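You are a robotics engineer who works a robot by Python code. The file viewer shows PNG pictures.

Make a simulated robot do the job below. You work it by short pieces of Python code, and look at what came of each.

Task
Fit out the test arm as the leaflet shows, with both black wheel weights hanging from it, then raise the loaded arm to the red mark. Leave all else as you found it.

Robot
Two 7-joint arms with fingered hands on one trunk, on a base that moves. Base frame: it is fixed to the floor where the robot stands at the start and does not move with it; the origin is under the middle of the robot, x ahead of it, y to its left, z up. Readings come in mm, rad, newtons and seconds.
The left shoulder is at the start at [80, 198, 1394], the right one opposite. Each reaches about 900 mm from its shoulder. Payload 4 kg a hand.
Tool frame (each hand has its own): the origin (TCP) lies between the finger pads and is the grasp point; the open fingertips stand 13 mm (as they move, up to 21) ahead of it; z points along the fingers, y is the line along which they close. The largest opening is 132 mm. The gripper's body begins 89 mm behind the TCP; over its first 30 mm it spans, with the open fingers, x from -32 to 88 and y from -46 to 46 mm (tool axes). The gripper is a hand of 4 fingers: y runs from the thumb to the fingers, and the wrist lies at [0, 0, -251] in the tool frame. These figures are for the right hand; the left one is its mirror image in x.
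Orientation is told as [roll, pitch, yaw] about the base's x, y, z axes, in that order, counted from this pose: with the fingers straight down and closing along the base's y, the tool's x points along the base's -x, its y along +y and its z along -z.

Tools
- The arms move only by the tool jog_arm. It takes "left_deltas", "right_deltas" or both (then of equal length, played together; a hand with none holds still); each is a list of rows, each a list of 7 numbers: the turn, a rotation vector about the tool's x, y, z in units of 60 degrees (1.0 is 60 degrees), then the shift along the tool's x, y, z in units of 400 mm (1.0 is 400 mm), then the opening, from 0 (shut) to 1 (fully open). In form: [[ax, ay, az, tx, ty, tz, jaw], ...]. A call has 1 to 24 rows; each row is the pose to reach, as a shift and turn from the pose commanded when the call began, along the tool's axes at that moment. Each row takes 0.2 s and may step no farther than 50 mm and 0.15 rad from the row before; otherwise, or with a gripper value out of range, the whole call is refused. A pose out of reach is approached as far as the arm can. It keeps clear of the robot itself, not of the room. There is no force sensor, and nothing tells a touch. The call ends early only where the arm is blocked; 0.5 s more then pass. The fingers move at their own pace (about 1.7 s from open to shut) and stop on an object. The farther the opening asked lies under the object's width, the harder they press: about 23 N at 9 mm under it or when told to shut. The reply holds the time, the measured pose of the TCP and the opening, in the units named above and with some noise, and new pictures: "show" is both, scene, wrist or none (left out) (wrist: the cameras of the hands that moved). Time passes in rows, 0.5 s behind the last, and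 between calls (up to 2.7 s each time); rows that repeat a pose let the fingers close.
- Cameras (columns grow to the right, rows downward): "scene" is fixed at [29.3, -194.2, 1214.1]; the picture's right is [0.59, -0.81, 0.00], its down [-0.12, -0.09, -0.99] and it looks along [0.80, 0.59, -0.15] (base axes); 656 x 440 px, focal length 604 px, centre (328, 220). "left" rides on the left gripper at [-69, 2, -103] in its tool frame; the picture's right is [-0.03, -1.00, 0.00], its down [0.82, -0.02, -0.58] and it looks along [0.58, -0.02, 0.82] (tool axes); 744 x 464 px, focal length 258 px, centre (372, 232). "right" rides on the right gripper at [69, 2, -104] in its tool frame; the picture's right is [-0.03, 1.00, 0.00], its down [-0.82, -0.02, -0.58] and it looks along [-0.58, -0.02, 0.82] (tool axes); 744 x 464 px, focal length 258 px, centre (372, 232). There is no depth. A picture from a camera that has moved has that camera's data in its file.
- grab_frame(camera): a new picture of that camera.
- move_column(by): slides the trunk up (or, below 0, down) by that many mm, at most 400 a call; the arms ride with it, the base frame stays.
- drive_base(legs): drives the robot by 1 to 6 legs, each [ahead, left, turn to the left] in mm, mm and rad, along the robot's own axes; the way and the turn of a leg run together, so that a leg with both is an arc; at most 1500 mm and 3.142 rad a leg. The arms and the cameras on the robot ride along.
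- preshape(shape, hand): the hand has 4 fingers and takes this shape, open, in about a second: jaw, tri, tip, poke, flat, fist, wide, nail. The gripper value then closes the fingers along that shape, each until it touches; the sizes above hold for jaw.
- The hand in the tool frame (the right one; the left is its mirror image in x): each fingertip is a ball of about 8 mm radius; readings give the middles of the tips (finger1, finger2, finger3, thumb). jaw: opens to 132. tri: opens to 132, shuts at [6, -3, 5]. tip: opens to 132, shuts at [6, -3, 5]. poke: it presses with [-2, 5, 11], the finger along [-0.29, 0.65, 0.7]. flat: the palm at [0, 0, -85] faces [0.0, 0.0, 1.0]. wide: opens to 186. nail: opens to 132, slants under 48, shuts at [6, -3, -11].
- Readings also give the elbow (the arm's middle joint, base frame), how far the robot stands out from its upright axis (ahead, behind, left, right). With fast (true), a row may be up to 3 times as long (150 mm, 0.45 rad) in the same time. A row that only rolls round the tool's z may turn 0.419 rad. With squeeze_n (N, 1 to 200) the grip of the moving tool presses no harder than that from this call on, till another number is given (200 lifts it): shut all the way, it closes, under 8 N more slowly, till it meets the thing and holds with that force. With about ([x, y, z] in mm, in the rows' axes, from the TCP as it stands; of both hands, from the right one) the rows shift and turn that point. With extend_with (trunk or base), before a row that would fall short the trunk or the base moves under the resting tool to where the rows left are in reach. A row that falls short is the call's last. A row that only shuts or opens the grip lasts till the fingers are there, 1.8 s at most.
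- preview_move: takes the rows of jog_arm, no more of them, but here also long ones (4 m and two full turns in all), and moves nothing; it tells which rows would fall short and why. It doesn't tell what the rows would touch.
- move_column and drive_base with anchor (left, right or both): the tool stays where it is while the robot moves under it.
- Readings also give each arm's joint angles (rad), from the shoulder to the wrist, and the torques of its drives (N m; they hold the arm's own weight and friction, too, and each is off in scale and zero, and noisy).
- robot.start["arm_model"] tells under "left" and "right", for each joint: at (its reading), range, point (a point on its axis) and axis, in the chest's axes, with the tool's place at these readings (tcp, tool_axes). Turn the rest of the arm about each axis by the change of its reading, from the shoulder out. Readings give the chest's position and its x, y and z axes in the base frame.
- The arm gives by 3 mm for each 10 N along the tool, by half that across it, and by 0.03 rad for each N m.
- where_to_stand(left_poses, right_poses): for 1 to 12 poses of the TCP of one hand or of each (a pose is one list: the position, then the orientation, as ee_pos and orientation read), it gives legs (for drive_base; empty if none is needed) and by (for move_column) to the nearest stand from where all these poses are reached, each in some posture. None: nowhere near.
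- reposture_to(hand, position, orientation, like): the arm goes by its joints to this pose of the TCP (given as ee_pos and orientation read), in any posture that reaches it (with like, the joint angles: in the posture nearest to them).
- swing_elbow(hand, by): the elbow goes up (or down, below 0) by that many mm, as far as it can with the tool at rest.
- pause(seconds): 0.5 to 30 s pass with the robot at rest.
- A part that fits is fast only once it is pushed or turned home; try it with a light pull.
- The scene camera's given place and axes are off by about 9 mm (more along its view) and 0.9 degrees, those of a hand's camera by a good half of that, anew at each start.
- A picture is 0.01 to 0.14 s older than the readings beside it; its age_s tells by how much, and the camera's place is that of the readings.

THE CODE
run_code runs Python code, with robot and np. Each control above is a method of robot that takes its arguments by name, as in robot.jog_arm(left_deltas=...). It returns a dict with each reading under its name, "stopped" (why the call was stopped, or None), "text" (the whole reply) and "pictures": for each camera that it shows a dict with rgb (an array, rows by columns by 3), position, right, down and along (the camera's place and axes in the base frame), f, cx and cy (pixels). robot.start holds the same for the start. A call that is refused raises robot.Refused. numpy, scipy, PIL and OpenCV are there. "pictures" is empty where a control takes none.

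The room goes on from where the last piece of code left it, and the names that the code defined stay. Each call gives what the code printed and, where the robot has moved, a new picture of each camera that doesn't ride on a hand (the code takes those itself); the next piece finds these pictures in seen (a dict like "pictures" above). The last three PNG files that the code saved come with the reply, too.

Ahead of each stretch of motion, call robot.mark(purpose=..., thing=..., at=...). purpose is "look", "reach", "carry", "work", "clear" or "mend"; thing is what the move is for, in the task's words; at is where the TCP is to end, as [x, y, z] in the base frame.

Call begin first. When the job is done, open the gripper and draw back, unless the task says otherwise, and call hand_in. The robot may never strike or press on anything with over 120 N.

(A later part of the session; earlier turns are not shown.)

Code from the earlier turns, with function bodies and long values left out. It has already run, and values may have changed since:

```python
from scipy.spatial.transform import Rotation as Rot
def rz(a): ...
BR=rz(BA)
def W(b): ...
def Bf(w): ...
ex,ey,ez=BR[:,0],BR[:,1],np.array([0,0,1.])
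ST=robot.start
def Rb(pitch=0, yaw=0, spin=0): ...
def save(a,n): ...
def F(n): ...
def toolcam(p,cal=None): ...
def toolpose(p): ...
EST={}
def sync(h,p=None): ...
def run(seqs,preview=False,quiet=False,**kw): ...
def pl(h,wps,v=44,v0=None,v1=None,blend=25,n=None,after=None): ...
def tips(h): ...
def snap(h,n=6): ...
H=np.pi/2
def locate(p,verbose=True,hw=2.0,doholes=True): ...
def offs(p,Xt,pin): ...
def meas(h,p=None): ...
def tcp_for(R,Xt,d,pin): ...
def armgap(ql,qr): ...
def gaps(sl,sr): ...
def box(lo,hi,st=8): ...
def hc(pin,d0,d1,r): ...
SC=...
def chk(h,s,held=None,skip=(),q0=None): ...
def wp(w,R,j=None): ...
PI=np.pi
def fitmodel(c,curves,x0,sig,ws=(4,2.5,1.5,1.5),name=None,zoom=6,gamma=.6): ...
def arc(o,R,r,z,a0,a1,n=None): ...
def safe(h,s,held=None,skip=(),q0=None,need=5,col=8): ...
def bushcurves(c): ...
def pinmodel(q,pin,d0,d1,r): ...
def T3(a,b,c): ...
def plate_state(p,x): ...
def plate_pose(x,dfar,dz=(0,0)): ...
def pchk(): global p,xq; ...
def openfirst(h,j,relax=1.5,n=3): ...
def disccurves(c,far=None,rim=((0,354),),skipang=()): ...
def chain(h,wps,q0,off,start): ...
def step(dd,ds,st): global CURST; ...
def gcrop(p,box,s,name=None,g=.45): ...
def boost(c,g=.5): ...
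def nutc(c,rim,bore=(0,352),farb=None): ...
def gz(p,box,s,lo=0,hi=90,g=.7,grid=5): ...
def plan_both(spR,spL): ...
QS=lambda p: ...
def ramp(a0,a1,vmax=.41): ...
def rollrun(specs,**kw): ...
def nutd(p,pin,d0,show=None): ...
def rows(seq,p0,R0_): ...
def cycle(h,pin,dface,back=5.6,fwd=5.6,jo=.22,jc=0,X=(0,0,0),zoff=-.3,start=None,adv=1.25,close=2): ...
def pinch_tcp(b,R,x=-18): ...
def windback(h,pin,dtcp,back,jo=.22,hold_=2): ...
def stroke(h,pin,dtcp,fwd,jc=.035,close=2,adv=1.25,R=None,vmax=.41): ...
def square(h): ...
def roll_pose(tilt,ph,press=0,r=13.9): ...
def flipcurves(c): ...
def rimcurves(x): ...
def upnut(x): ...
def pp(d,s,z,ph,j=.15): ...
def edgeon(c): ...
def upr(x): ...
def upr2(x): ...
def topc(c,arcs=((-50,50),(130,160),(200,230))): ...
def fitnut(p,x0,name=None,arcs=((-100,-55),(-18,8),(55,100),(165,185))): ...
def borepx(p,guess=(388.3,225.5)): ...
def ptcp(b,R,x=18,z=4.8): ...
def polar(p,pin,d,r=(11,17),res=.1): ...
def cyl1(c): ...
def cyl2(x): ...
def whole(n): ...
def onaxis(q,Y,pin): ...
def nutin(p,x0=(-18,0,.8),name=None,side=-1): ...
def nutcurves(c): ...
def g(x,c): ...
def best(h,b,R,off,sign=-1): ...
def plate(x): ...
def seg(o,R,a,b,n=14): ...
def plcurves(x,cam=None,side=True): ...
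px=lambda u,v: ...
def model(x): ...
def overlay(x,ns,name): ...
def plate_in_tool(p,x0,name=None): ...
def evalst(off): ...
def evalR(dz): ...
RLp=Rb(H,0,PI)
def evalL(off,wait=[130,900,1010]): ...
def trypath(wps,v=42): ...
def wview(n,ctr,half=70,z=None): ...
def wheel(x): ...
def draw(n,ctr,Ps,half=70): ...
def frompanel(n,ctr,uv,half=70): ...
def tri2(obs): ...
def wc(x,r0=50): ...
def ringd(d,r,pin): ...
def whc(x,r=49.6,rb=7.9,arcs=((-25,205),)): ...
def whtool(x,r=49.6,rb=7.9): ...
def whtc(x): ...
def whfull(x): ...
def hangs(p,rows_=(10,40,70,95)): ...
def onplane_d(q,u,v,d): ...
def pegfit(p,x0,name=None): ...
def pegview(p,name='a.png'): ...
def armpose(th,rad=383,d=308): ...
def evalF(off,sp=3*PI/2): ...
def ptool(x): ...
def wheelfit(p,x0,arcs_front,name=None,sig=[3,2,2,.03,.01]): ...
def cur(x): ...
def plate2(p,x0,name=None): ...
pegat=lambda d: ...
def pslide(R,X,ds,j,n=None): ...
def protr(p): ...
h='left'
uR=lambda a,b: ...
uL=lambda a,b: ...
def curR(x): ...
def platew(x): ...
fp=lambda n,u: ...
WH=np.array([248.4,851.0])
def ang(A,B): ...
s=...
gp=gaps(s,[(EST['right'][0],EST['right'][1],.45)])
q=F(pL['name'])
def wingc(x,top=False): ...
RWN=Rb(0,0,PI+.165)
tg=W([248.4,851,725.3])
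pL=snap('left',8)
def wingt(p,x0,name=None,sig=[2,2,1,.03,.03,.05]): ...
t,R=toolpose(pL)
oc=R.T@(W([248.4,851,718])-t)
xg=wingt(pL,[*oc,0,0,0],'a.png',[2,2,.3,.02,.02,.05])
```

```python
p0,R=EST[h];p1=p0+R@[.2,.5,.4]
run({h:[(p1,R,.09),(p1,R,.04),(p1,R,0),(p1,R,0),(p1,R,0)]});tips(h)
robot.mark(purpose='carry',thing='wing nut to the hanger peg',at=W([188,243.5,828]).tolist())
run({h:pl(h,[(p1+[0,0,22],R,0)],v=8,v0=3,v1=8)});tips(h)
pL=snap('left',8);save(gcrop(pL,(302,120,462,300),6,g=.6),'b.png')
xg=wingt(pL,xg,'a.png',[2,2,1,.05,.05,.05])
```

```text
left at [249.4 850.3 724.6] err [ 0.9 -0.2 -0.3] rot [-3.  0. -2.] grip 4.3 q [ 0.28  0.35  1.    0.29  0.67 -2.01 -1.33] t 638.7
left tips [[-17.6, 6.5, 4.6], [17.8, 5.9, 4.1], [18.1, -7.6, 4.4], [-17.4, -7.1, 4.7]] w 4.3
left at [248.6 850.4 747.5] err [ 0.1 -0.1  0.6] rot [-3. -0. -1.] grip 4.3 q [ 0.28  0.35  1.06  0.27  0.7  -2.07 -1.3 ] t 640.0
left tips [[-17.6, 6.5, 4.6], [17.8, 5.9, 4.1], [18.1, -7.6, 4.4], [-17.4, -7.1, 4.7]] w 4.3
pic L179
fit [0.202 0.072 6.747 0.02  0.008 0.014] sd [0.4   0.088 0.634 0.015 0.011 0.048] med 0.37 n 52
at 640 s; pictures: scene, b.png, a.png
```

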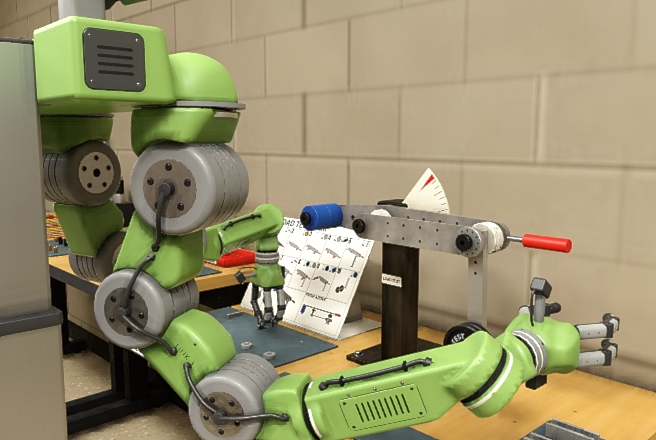

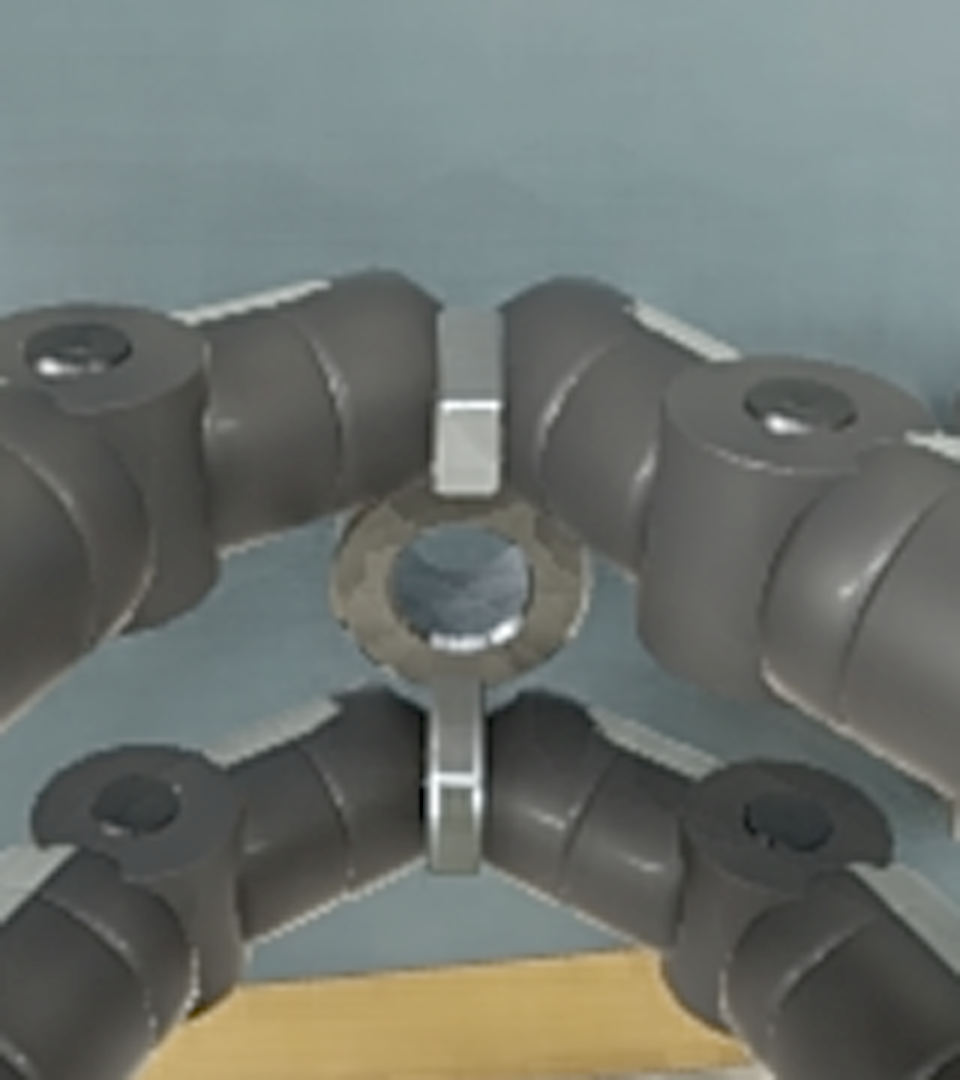

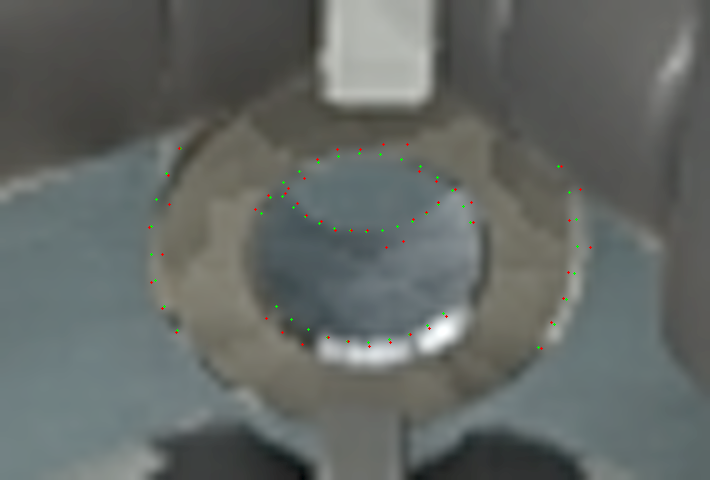

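```python
SC.pop('wing',None)
TILT=Rot.from_rotvec(ey*-.035).as_matrix()
pegat=lambda d:np.array([243.5,828.2+.035*(d-205.4)])
XG=np.array([.2,0,16.]);HG=[(0,0,12,9),(18,0,5,6),(-18,0,5,6)]
for sp in (.9,.8):
    RG0=TILT@Rb(H,0,sp)
    s=pl(h,[wp([215,815,1015],Rb(.14,0,PI),0),wp([15,560,920],Rb(.95,0,2.0),0),(W([160,290,838]),Rb(1.52,0,sp+.2),0),(tcp_for(RG0,XG,166,pegat(184)+[8,0]),RG0,0),(tcp_for(RG0,XG,178,pegat(196)),RG0,0)],v=42,v0=10,v1=5)
    Q=chk(h,s,held=HG);sr=[(EST['right'][0],EST['right'][1],.45)];gaps(s,sr);print(len(s),Q[-4:,6].round(2))
    s1=[(tcp_for(RG0,XG,190,pegat(206)),RG0@rz(a),0) for a in ramp(0,6.0,.41)]
    Q1=chk(h,s1,q0=Q[-1,:7]);print(Q1[::3].round(2));print([round(armgap(q,np.array(ST['right_joint angles']))) for q in Q1])
```

```text
left check: column 14.0 end q [-1.15  0.41  0.39  0.6  -1.28 -1.4   2.84] margins [0.71 0.4  0.16 0.25 1.58 0.81 0.16] miss 0.0 min|q6| 1.02
  near: {'bench': (23, 'held', 0), 'hangerOn': (6, 'held', 25), 'plateOn': (14, 'held', 25)} of 26
left check: column 14.0 end q [-1.15  0.41  0.39  0.6  -1.28 -1.4   2.84] margins [0.71 0.4  0.16 0.25 1.58 0.81 0.16] miss 0.0 min|q6| 1.02
right check: column 30.0 end q [ 1.   -0.4   1.    1.31  1.72 -1.24  0.73] margins [0.87 0.75 0.66 1.26 1.14 1.62 2.27] miss 0.0 min|q6| 1.24
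gaps [360, 354, 347, 340, 335, 333, 334, 337, 340, 343, 345, 346, 342, 335, 323, 309, 289, 265, 239, 211, 184, 158, 147, 146, 148, 150]
26 [2.56 2.75 2.83 2.84]
left check: column 103.0 end q [-1.13  0.46  0.7   0.03 -1.37 -1.41 -2.93] margins [0.74 1.57 0.85 0.   1.49 1.45 0.07] miss 0.0 min|q6| 1.37
  near: {'hangerOn': (10, 'finger', 15), 'wOn': (22, 'finger', 4), 'plateOn': (10, 'finger', 14), 'ped1': (20, 'cam', 4), 'bench': (24, 'cam', 5)} of 16
[[-1.13  0.44  0.4   0.54 -1.31 -1.37  2.66  0.  ]
 [-1.13  0.42  0.59  0.29 -1.34 -1.39  1.56  0.  ]
 [-1.13  0.44  0.68  0.1  -1.36 -1.4   0.44  0.  ]
 [-1.13  0.46  0.69  0.05 -1.37 -1.41 -0.74  0.  ]
 [-1.13  0.46  0.7   0.04 -1.37 -1.41 -1.93  0.  ]
 [-1.13  0.46  0.7   0.03 -1.37 -1.41 -2.93  0.  ]]
[161, 161, 161, 161, 161, 161, 160, 160, 160, 160, 160, 160, 160, 160, 160, 160]
left check: column 15.0 end q [-1.15  0.42  0.36  0.63 -1.28 -1.39  2.93] margins [0.71 0.41 0.16 0.25 1.58 0.81 0.07] miss 0.0 min|q6| 1.01
  near: {'bench': (23, 'held', 0), 'hangerOn': (6, 'held', 26), 'plateOn': (14, 'held', 26)} of 27
left check: column 15.0 end q [-1.15  0.42  0.36  0.63 -1.28 -1.39  2.93] margins [0.71 0.41 0.16 0.25 1.58 0.81 0.07] miss 0.0 min|q6| 1.01
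right check: column 30.0 end q [ 1.   -0.4   1.    1.31  1.72 -1.24  0.73] margins [0.87 0.75 0.66 1.26 1.14 1.62 2.27] miss 0.0 min|q6| 1.24
gaps [360, 354, 347, 341, 335, 333, 334, 337, 340, 342, 345, 346, 343, 337, 327, 315, 299, 280, 257, 231, 205, 181, 157, 147, 146, 148, 150]
27 [2.66 2.84 2.92 2.93]
left check: column 103.0 end q [-1.13  0.46  0.7   0.03 -1.37 -1.41 -2.83] margins [0.74 1.57 0.82 0.   1.49 1.45 0.17] miss 0.0 min|q6| 1.37
  near: {'hangerOn': (10, 'finger', 15), 'wOn': (22, 'finger', 4), 'plateOn': (10, 'finger', 15), 'ped1': (17, 'cam', 5), 'bench': (25, 'cam', 5)} of 16
[[-1.13  0.45  0.37  0.57 -1.3  -1.37  2.75  0.  ]
 [-1.13  0.42  0.56  0.33 -1.33 -1.38  1.64  0.  ]
 [-1.13  0.44  0.67  0.12 -1.36 -1.4   0.53  0.  ]
 [-1.13  0.46  0.69  0.05 -1.37 -1.41 -0.64  0.  ]
 [-1.13  0.46  0.7   0.04 -1.37 -1.41 -1.83  0.  ]
 [-1.13  0.46  0.7   0.03 -1.37 -1.41 -2.83  0.  ]]
[161, 161, 161, 161, 161, 161, 161, 160, 160, 160, 160, 160, 160, 160, 160, 160]
at 640 s; pictures: none, as the robot has not moved
```

```python
sp=.9;RG0=TILT@Rb(H,0,sp)
s=pl(h,[wp([215,815,1015],Rb(.14,0,PI),0),wp([15,560,920],Rb(.95,0,2.0),0),(W([160,290,838]),Rb(1.52,0,sp+.2),0),(tcp_for(RG0,XG,166,pegat(184)+[8,0]),RG0,0),(tcp_for(RG0,XG,177,pegat(195)),RG0,0)],v=42,v0=10,v1=5)
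safe(h,s,held=HG)
run({h:s});tips(h)
pL=snap('left',10);locate(pL);offs(pL,XG,pegat(195))
save(gcrop(pL,(272,60,492,300),4.5,g=.6),'b.png')
xg=wingt(pL,xg,'a.png',[2,2,1,.05,.05,.05])
```

```text
left check: column 14.0 end q [-1.15  0.41  0.39  0.6  -1.28 -1.4   2.84] margins [0.71 0.4  0.16 0.25 1.58 0.81 0.16] miss 0.0 min|q6| 1.02
  near: {'bench': (23, 'held', 0), 'hangerOn': (7, 'held', 25), 'plateOn': (15, 'held', 25)} of 26
left at [179.2 242.6 827.5] err [ 2.2 -0.8  0.1] rot [ 7.  3. -1.] grip 4.4 q [-1.15  0.4   0.4   0.61 -1.28 -1.4   2.83] t 646.8
left tips [[-18.6, 7.1, 2.7], [17.8, 5.9, 4.1], [16.9, -7.4, 3.4], [-17.4, -7.1, 4.7]] w 4.4
pic L180
L180 tracked 7 holes 4 med 0.13 max 0.25 pn [-0.3 -0.2  0.2] [-0.3 -0.   0.3] []
part at [194.25 242.9  827.71] off pin (s,z) [-0.6  -0.13] axis [ 1.    -0.001  0.032]
fit [-0.095 -0.555  6.539 -0.006  0.015  0.014] sd [0.396 0.096 0.631 0.014 0.01  0.049] med 0.26 n 52
at 647 s; pictures: scene, b.png, a.png
```

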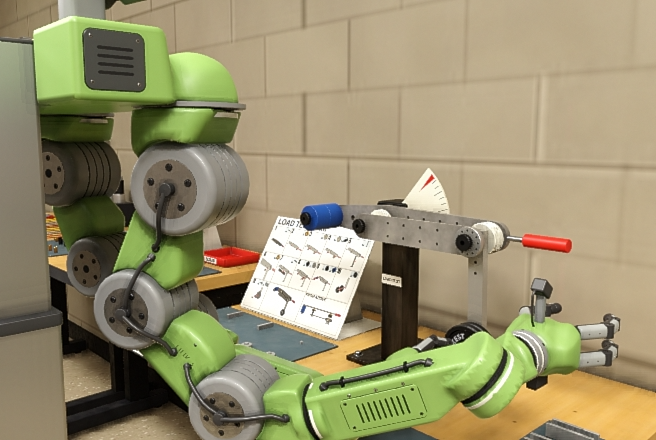

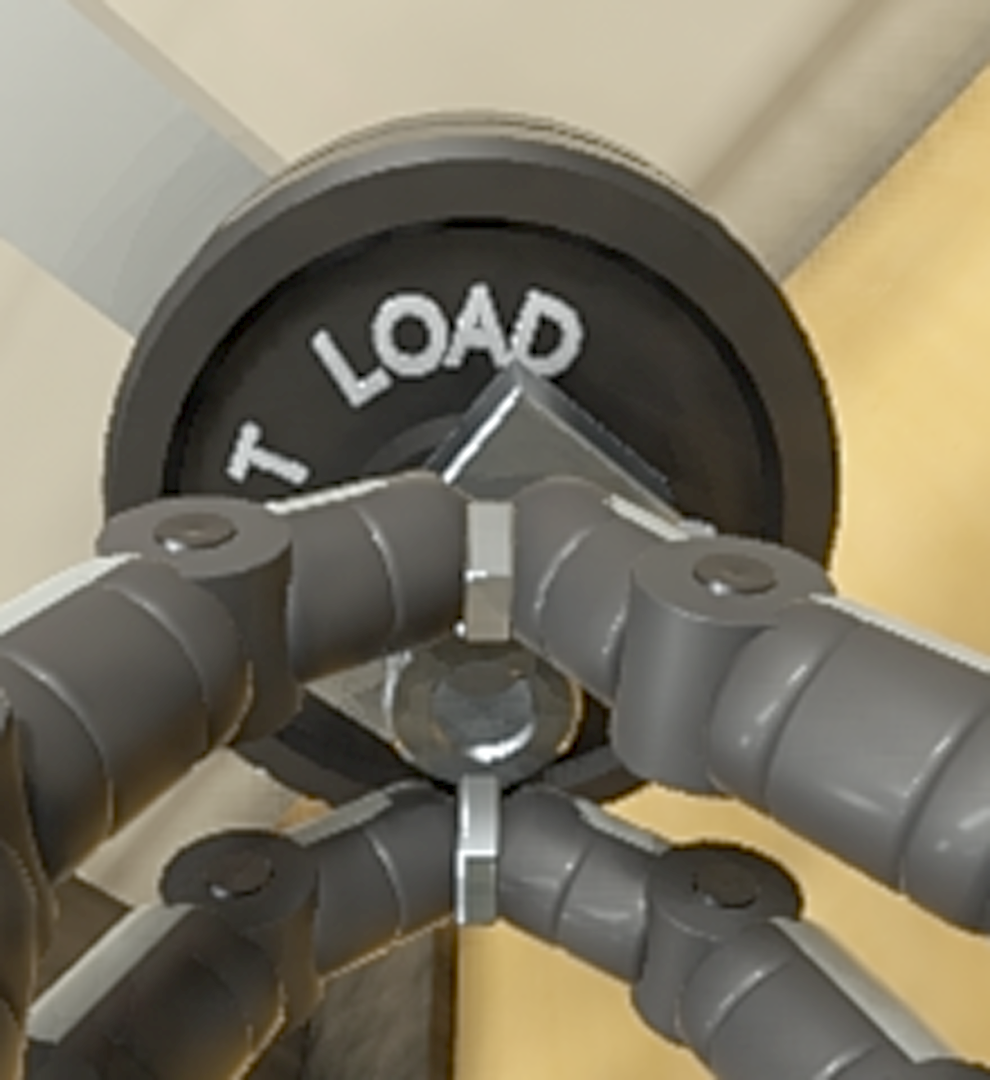

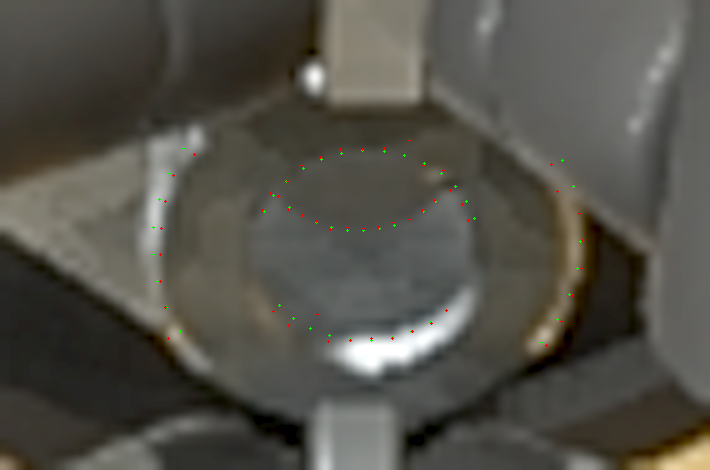

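```python
def wheelany(p,x0=[226.2,243.5,828.2,-.04,0],sig=[.3,2,2,.01,.005],name=None,span=62):
    q=F(p['name']);v=Bf(q['position'])[1:]-np.array(x0[1:3]);a=np.degrees(np.arctan2(v[1],v[0]))
    def cu(x):
        o,R=wheel(x);return [(arc(o,R,47.4,0,a-40,a+40,16),0),(arc(o,R,49.6,2.2,a+span,a+span+22,8),0),(arc(o,R,49.6,2.2,a-span-22,a-span,8),0)]
    return fitmodel(q,cu,x0,sig,name=name,gamma=.5)
wheelany(pL,span=72)
XG=np.array([.1,-.5,16.]);sync(h,pL)
run({h:pslide(RG0,XG,[(184,3,3,2)],0)})
pL=snap('left',8);locate(pL);b=offs(pL,XG,pegat(200));xh=wheelany(pL,span=72);sync(h,pL)
assert abs(b[1:]-pegat(200)).max()<1.6
run({h:pslide(RG0,XG,[(191.5,2,2,2)],0)});tips(h)
pL=snap('left',8);locate(pL);b=offs(pL,XG,pegat(205));wheelany(pL,sig=[3,.5,.5,.01,.005],span=72)
xg=wingt(pL,xg,None,[2,2,1,.05,.05,.05]);save(gcrop(pL,(312,140,452,280),7,g=.6),'a.png')
```

```text
fit [225.697 243.16  828.693  -0.038  -0.002] sd [0.236 0.106 0.094 0.008 0.005] med 0.24 n 32
sync left [ 1.3 -0.6 -0.1] [ 7.6  2.7 -0.6]
left at [183.7 243.4 828.8] err [-0.3 -0.3  0.9] rot [-10.  -2.   1.] grip 4.4 q [-1.14  0.41  0.39  0.6  -1.29 -1.39  2.84] t 647.6
pic L181
L181 tracked 9 holes 4 med 0.15 max 1.07 pn [ 0.4 -0.5 -0.2] [-0.6  0.2  0.4] ['lh4']
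part at [199.63 243.36 829.28] off pin (s,z) [-0.14  1.27] axis [0.999 0.001 0.037]
fit [225.553 243.11  828.915  -0.04   -0.002] sd [0.23  0.104 0.091 0.008 0.005] med 0.25 n 32
sync left [-0.4 -0.1  1.2] [-10.1  -2.3   0.5]
left at [190.3 243.4 827.1] err [-1.2 -0.4 -1. ] rot [ 3. -2. -3.] grip 4.5 q [-1.13  0.43  0.38  0.59 -1.3  -1.37  2.84] t 648.7
left tips [[-17.7, 7.2, 3.6], [17.8, 5.9, 4.1], [16.9, -7.4, 3.4], [-17.4, -7.1, 4.7]] w 4.5
pic L182
L182 tracked 6 holes 4 med 0.15 max 0.28 pn [ 1.8 -0.4  1. ] [-0.4  0.4  0.3] []
part at [205.21 243.49 827.87] off pin (s,z) [-0.01 -0.31] axis [ 0.999 -0.002  0.036]
fit [225.839 243.123 828.888  -0.04    0.   ] sd [0.279 0.097 0.082 0.007 0.005] med 0.14 n 31
fit [ 0.07  -0.513  6.179  0.027 -0.062  0.011] sd [0.396 0.105 0.636 0.015 0.01  0.049] med 0.26 n 52
at 649 s; pictures: scene, a.png
```

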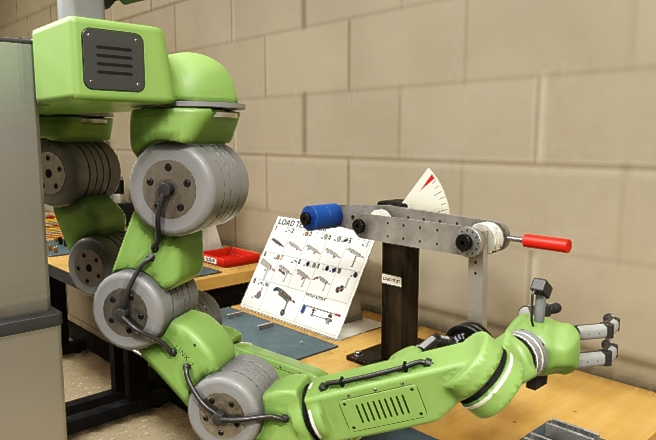

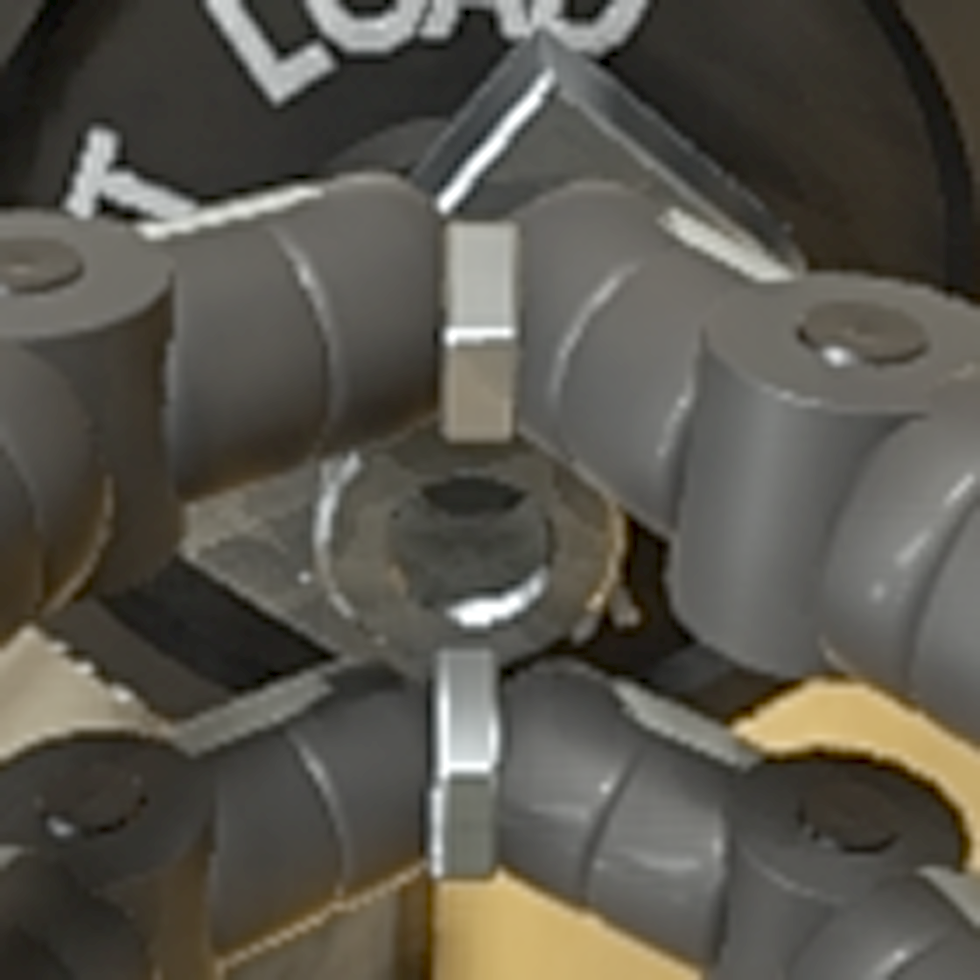

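```python
p0,R=EST[h];zax=R[:,2].copy()
s=[(p0+zax*(.3+1.2*a/(2*PI)),R@rz(a),0) for a in ramp(0,5.9,.36)]
robot.mark(purpose='work',thing='screw the wing nut onto the peg',at=s[-1][0].tolist())
run({h:s});tips(h);print(ST['left_joint torques'])
pL=snap('left',8);locate(pL);b=offs(pL,XG,pegat(206));wheelany(pL,sig=[3,.5,.5,.01,.005],span=72);xg=wingt(pL,xg,None,[2,2,1,.05,.05,.05]);A_=gcrop(pL,(292,110,472,300),3.8,g=.6)
p0,R=EST[h]
robot.mark(purpose='work',thing='light pull on the wing nut to check the thread',at=(p0-zax*5).tolist())
run({h:[(p0-zax*2.5,R,0),(p0-zax*5,R,0)]});tips(h)
pL=snap('left',8);locate(pL);b=offs(pL,XG,pegat(206));wheelany(pL,sig=[3,.5,.5,.01,.005],span=72);xg=wingt(pL,xg,None,[2,2,1,.05,.05,.05])
save(np.hstack([A_,gcrop(pL,(292,110,472,300),3.8,g=.6)]),'a.png')
```

```text
left at [191.2 243.2 827.2] err [-1.7 -0.5 -1. ] rot [ 2. -3.  2.] grip 4.6 q [-1.13  0.43  0.58  0.25 -1.35 -1.4  -2.91] t 652.6
left tips [[-18.1, 6.5, 4.2], [17.8, 5.9, 4.1], [16.9, -7.4, 3.4], [-17.4, -7.1, 4.7]] w 4.6
[1.82, 21.36, 16.37, 8.85, -1.07, -0.48, 0.0]
pic L183
L183 tracked 136 holes 0 med 0.12 max 0.55 pn [-0.7 -0.8 -0.6] [0.5 0.2 0.1] []
part at [206.98 243.27 827.68] off pin (s,z) [-0.23 -0.54] axis [0.999 0.001 0.039]
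fit [225.999 243.158 828.803  -0.039   0.   ] sd [0.28  0.089 0.07  0.008 0.005] med 0.12 n 31
fit [-0.695 -0.074  4.93  -0.005 -0.013  0.001] sd [0.375 0.077 0.605 0.014 0.009 0.048] med 0.24 n 52
left at [188.7 244.1 827.9] err [ 0.8  0.4 -0.1] rot [ 1. -1.  2.] grip 4.6 q [-1.14  0.41  0.6   0.26 -1.34 -1.4  -2.92] t 653.4
left tips [[-18.1, 6.5, 4.2], [17.8, 5.9, 4.1], [16.9, -7.4, 3.4], [-17.4, -7.1, 4.7]] w 4.6
pic L184
L184 tracked 136 holes 0 med 0.10 max 0.55 pn [ 1.5 -0.2  0.2] [-0.2  0.2  0.2] []
part at [204.35 243.82 828.21] off pin (s,z) [ 0.32 -0.01] axis [0.999 0.003 0.036]
fit [223.913 243.584 829.05   -0.037  -0.001] sd [0.288 0.091 0.073 0.008 0.005] med 0.13 n 31
fit [-1.059 -0.086  4.638 -0.001 -0.006 -0.015] sd [0.349 0.074 0.559 0.014 0.01  0.048] med 0.24 n 52
at 653 s; pictures: scene, a.png
```

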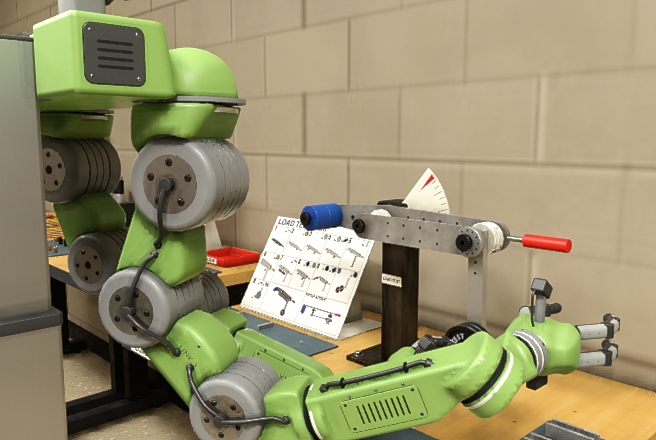

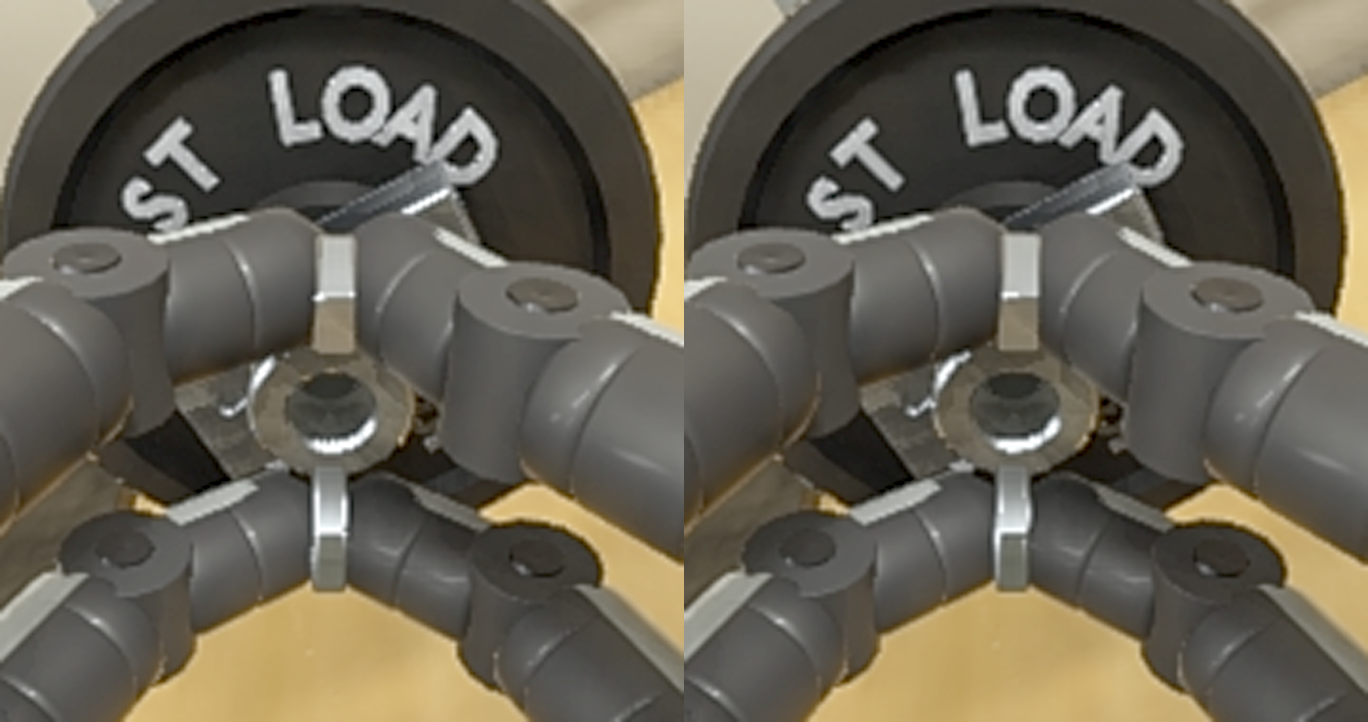

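```python
sync(h,pL);ZA=TILT@ex
def wsquare():
    R=EST[h][1];w=R[:,2];k=np.cross(w,ZA);return Rot.from_rotvec(k).as_matrix()@R
def wcycle(dt,back=5.9,fwd=5.9,adv=1.3,jo=.42,first=None):
    R=wsquare();c0=W([dt,*pegat(dt)])
    s=([(c0,R,0)] if first else [])+[(c0,R,jo)]*3+[(c0,R@rz(a),jo) for a in ramp(0,-back)]
    R=s[-1][1];s+=[(c0,R,.15),(c0,R,0),(c0,R,0),(c0,R,0)]+[(c0+ZA*adv*a/(2*PI),R@rz(a),0) for a in ramp(0,fwd)]
    return s
def wmeas():
    global pL,xg
    pL=snap('left',6);locate(pL);xh=wheelany(pL,sig=[3,.5,.5,.01,.005],span=72);xg=wingt(pL,[0,0,xg[2],0,0,0],None,[1,1,1.5,.02,.02,.05])
    q=F(pL['name']);t,R=toolpose(pL);Y=t+R@xg[:3];d_,miss,k=onaxis(q,Y,np.array([xh[1],xh[2]-.9]))
    print('hub top d %.1f (tool fit %.1f) wheel %.1f  -> hub to wheel %.1f'%(d_,Bf(Y)[0],xh[0],xh[0]-d_),'tq7',ST['left_joint torques'][-1]);tips(h);return d_
wmeas()
robot.mark(purpose='work',thing='screw the wing nut onto the peg',at=W([194,*pegat(194)]).tolist())
run({h:wcycle(190.2,first=True)});wmeas();A_=gcrop(pL,(292,110,472,300),3.8,g=.6)
if abs(ST['left_joint torques'][-1])<.12:
    run({h:wcycle(191.4)});wmeas()
save(np.hstack([A_,gcrop(pL,(292,110,472,300),3.8,g=.6)]),'a.png')
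```

```text
sync left [ 0.4  0.4 -0.1] [ 0.8 -1.5  2.6]
pic L185
L185 tracked 134 holes 0 med 0.10 max 1.50 pn [ 1.4 -0.2  0.2] [-0.2  0.2  0.1] ['lg28']
fit [223.863 243.606 829.051  -0.036  -0.002] sd [0.289 0.09  0.073 0.008 0.005] med 0.13 n 31
fit [-1.017 -0.089  4.726  0.003 -0.005 -0.018] sd [0.361 0.072 0.582 0.013 0.009 0.048] med 0.26 n 52
hub top d 194.3 (tool fit 193.0) wheel 223.9  -> hub to wheel 29.6 tq7 0.01
left tips [[-18.1, 6.5, 4.2], [17.8, 5.9, 4.1], [16.9, -7.4, 3.4], [-17.4, -7.1, 4.7]] w 4.6
left at [191.3 242.7 828. ] err [-0.1 -0.8  0.3] rot [ 5.  1. -1.] grip 12.9 q [-1.13  0.42  0.6   0.26 -1.34 -1.39 -2.93] t 665.2
pic L186
L186 tracked 134 holes 0 med 0.10 max 0.52 pn [-1.3 -0.6  0.1] [ 0.1  0.7 -0.9] []
fit [223.678 242.069 829.416  -0.035  -0.001] sd [0.261 0.092 0.07  0.008 0.005] med 0.13 n 31
fit [-1.659 -0.133  4.191  0.013  0.018 -0.003] sd [0.363 0.072 0.587 0.013 0.011 0.048] med 0.37 n 52
hub top d 195.8 (tool fit 195.0) wheel 223.7  -> hub to wheel 27.9 tq7 0.04
left tips [[-18.4, 5.8, 2.4], [18.1, 6.2, 2.2], [18.2, -7.4, 1.9], [-17.9, -7.6, 2.3]] w 12.9
left at [192.4 243.4 827.1] err [-0.2 -0.1 -0.6] rot [ 3.  2. -3.] grip 0.2 q [-1.13  0.41  0.61  0.26 -1.34 -1.39 -2.94] t 677.2
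pic L187
L187 tracked 136 holes 0 med 0.08 max 0.54 pn [ 1. -1.  1.] [-0.3  0.1  0.2] []
fit [223.285 243.316 829.247  -0.034  -0.001] sd [0.29  0.088 0.071 0.008 0.005] med 0.13 n 30
fit [-0.996  0.438  4.417 -0.004  0.022 -0.012] sd [0.406 0.088 0.643 0.015 0.013 0.049] med 0.36 n 50
hub top d 196.9 (tool fit 196.6) wheel 223.3  -> hub to wheel 26.4 tq7 0.02
left tips [[-17.8, 7.6, 3.9], [17.3, 7.8, 5.4], [18.5, -7.9, 5.2], [-18.5, -5.8, 3.8]] w 0.2
at 677 s; pictures: scene, a.png
```

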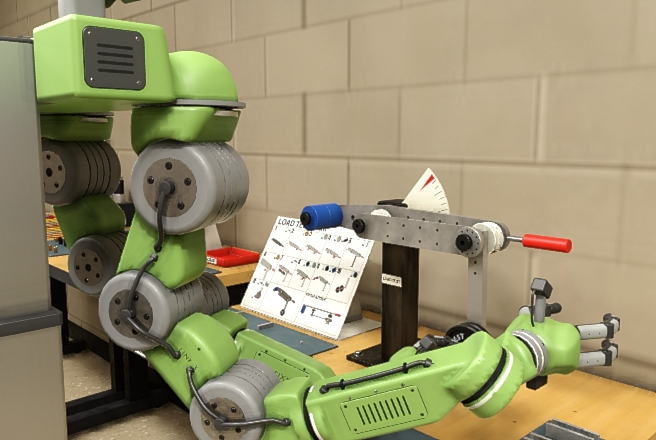

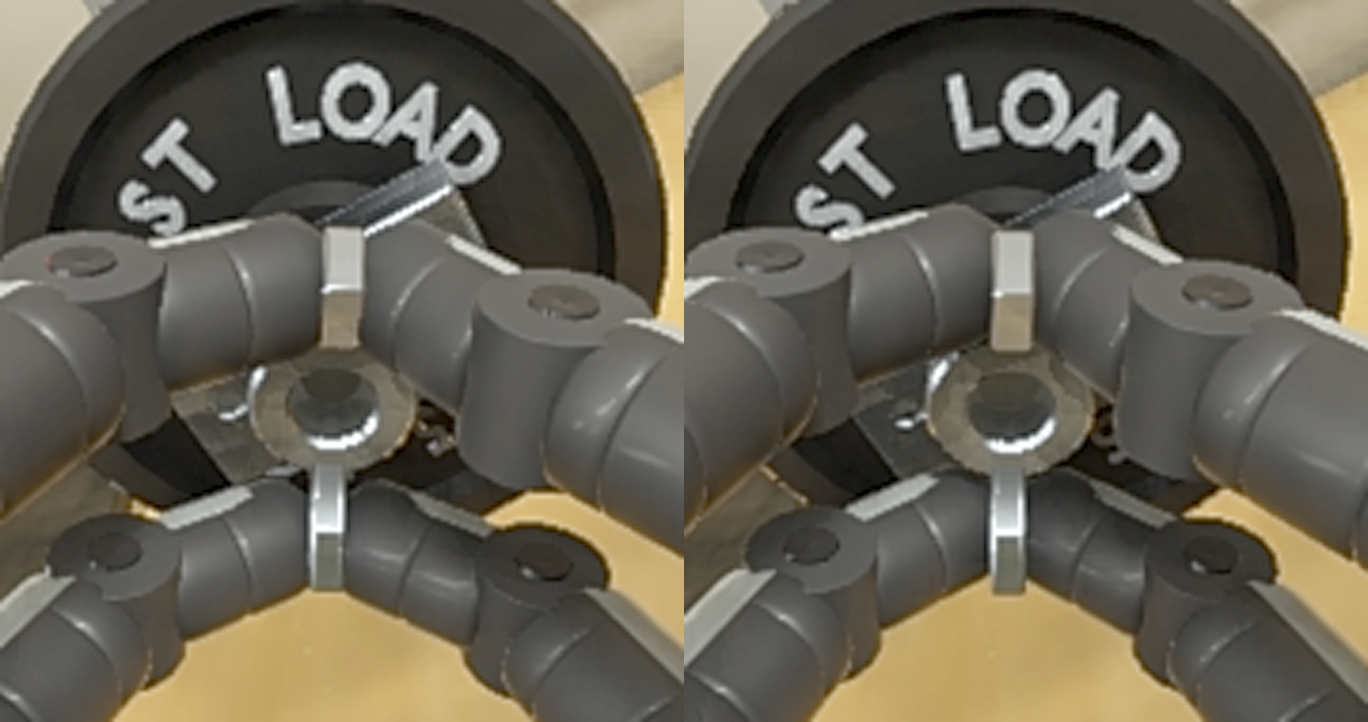

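```python
def wopen(dt,back=5.9,jo=.42):
    R=wsquare();c0=W([dt,*pegat(dt)])
    s=[(c0,R,jo)]*3+[(c0,R@rz(a),jo) for a in ramp(0,-back)];R=s[-1][1]
    return s+[(c0,R,.15),(c0,R,0),(c0,R,0)]
def wturn(fwd,after=None,vmax=.41):
    c0,R=(after[-1][:2] if after else EST[h]);return (after or [])+[(c0+ZA*1.5*a/(2*PI),R@rz(a),0) for a in ramp(0,fwd,vmax)]
def tq7(): return ST['left_joint torques'][-1]
run({h:wturn(4.0,wopen(193.0))});print('tq7',tq7());tips(h)
if abs(tq7())<.12: run({h:wturn(1.9)})
wmeas();save(gcrop(pL,(292,110,472,300),5,g=.6),'a.png')
```

```text
left at [193.8 243.6 826.7] err [-0.1  0.1 -1.1] rot [6. 5. 1.] grip 11.9 q [-1.13  0.46  0.33  0.6  -1.3  -1.37 -1.17] t 687.8
tq7 -0.02
left tips [[-17.9, 6.0, 2.0], [18.0, 6.3, 2.1], [17.6, -7.0, 2.3], [-17.6, -7.9, 2.3]] w 11.9
left at [194.1 244.5 827.2] err [-0.4  1.  -0.6] rot [ 4. -2.  3.] grip 11.9 q [-1.13  0.43  0.54  0.32 -1.34 -1.39 -2.95] t 689.3
pic L188
L188 tracked 135 holes 0 med 0.09 max 0.53 pn [ 1.6  0.  -2.1] [-0.1 -0.2 -0. ] []
fit [223.661 242.617 829.269  -0.036  -0.   ] sd [0.266 0.088 0.068 0.008 0.004] med 0.13 n 30
fit [-1.227 -0.738  4.465 -0.002  0.005 -0.002] sd [0.434 0.101 0.69  0.017 0.014 0.049] med 0.59 n 52
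hub top d 198.9 (tool fit 198.5) wheel 223.7  -> hub to wheel 24.8 tq7 0.04
left tips [[-17.9, 6.0, 2.0], [18.0, 6.3, 2.1], [17.6, -7.0, 2.3], [-17.6, -7.9, 2.3]] w 11.9
at 689 s; pictures: scene, a.png
```

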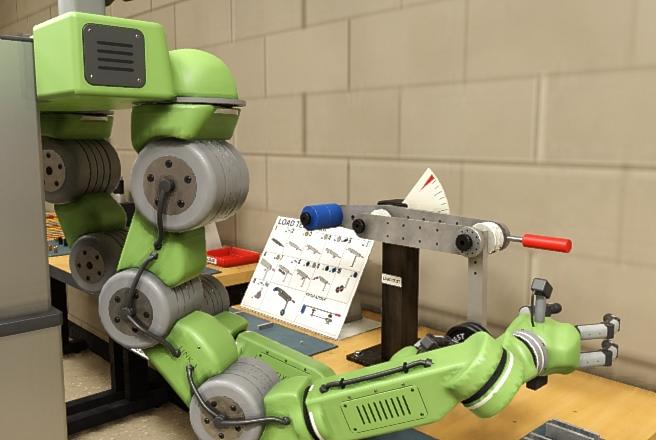

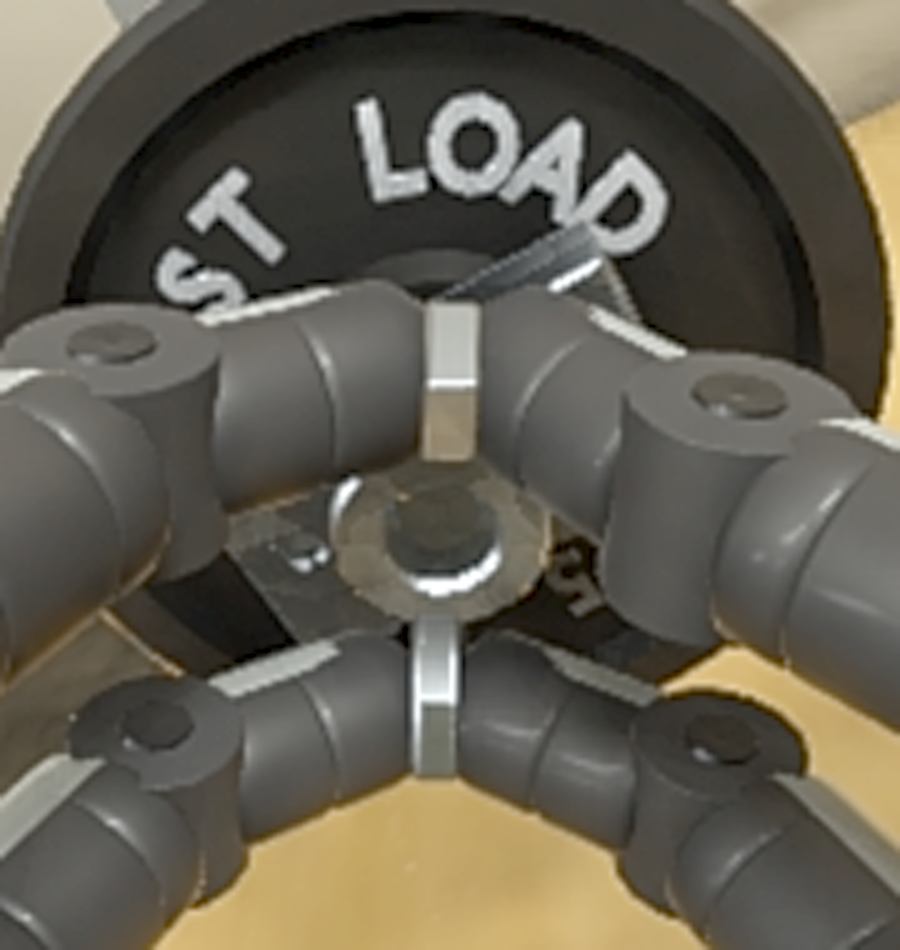

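```python
def skew():
    T_=np.array(ST['left_fingertips']);a=T_[T_[:,0]<0,1].mean();b=T_[T_[:,0]>0,1].mean();return round(float(b-a),1)
run({h:wturn(1.6,wopen(194.6))});tot=1.6;print('tot',tot,'tq7',tq7(),'skew',skew())
while abs(tq7())<.16 and abs(skew())<3.5 and tot<5.8:
    st_=min(.55,5.9-tot);run({h:wturn(st_,vmax=.3)},quiet=True);tot+=st_;print('tot %.2f'%tot,'tq7',tq7(),'skew',skew(),'q7',ST['left_joint angles'][6])
wmeas();save(gcrop(pL,(272,80,492,300),4.5,g=.6),'a.png')
```

```text
left at [194.6 242.8 827.7] err [-0.4 -0.7 -0.1] rot [7. 3. 1.] grip 2.5 q [-1.12  0.56  0.04  0.83 -1.28 -1.36  1.18] t 699.0
tot 1.6 tq7 -0.01 skew -8.0
pic L189
L189 tracked 18 holes 1 med 0.20 max 1.06 pn [-0.5  0.7  1.2] [-0.1  0.4  0.3] ['dm0']
fit [222.847 242.723 828.013  -0.038   0.001] sd [0.309 0.098 0.08  0.008 0.005] med 0.12 n 31
fit [ 0.571  0.305  5.906 -0.012  0.018  0.012] sd [0.421 0.086 0.669 0.014 0.011 0.049] med 0.31 n 51
hub top d 197.1 (tool fit 200.4) wheel 222.8  -> hub to wheel 25.8 tq7 -0.01
left tips [[-18.7, 11.6, 4.3], [18.7, 3.6, 2.7], [17.6, -10.8, 3.9], [-19.3, -2.8, 3.9]] w 2.5
at 699 s; pictures: scene, a.png
```

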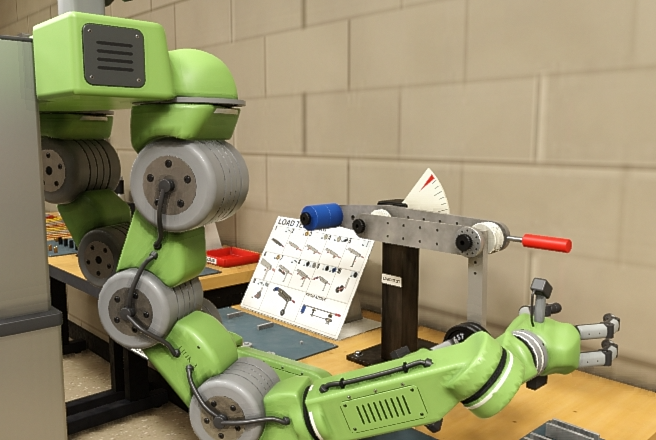

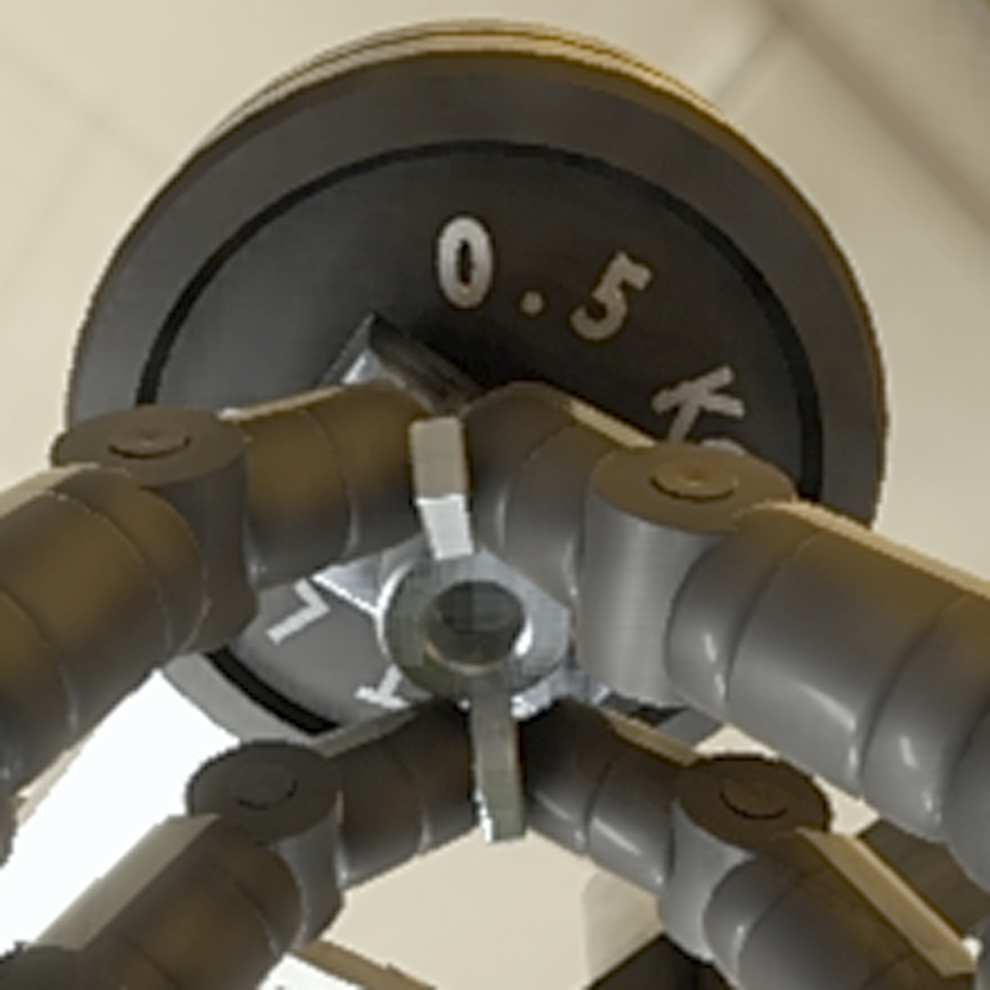

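```python
sk0=skew()
while tot<5.8:
    st_=min(.45,5.9-tot);run({h:wturn(st_,vmax=.3)},quiet=True);tot+=st_;print('tot %.2f'%tot,'tq7',tq7(),'skew',skew(),'q7',ST['left_joint angles'][6],'err',(BR.T@(meas(h)[0]-EST[h][0])).round(1))
    if abs(tq7())>.18 or skew()<sk0-3: break
wmeas();save(gcrop(pL,(272,80,492,300),4.5,g=.6),'a.png')
```

```text
tot 2.05 tq7 0.0 skew -8.0 q7 0.735 err [-0.1 -0.4  0. ]
tot 2.50 tq7 0.03 skew -7.3 q7 0.281 err [-0.5  0.   0.1]
tot 2.95 tq7 -0.02 skew -6.4 q7 -0.164 err [ 0.1 -0.2  0.3]
tot 3.40 tq7 -0.02 skew -6.4 q7 -0.595 err [0.3 0.3 0.3]
tot 3.85 tq7 0.02 skew -6.4 q7 -1.026 err [-0.1 -0.5  0.2]
tot 4.30 tq7 0.02 skew -6.6 q7 -1.463 err [-0.8  0.7  0.4]
tot 4.75 tq7 -0.04 skew -6.6 q7 -1.888 err [-0.6  0.2  0.1]
tot 5.20 tq7 0.01 skew -6.6 q7 -2.316 err [-0.3 -0.3  0.3]
tot 5.65 tq7 -0.03 skew -6.6 q7 -2.73 err [-0.7 -0.1  0.1]
tot 5.90 tq7 0.02 skew -6.6 q7 -2.958 err [0.5 0.  0.5]
pic L190
L190 tracked 132 holes 0 med 0.09 max 0.49 pn [0.6 0.1 0.4] [-0.1 -0.3 -0.5] []
fit [223.704 243.205 829.36   -0.037   0.001] sd [0.323 0.089 0.074 0.008 0.005] med 0.14 n 30
fit [-1.022  0.316  3.857  0.006 -0.003 -0.008] sd [0.398 0.077 0.623 0.016 0.012 0.048] med 0.36 n 51
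hub top d 200.8 (tool fit 199.8) wheel 223.7  -> hub to wheel 22.9 tq7 0.02
left tips [[-17.9, 9.8, 4.6], [18.7, 3.6, 2.7], [17.6, -10.8, 3.9], [-18.3, -3.9, 4.1]] w 1.4
at 710 s; pictures: scene, a.png
```

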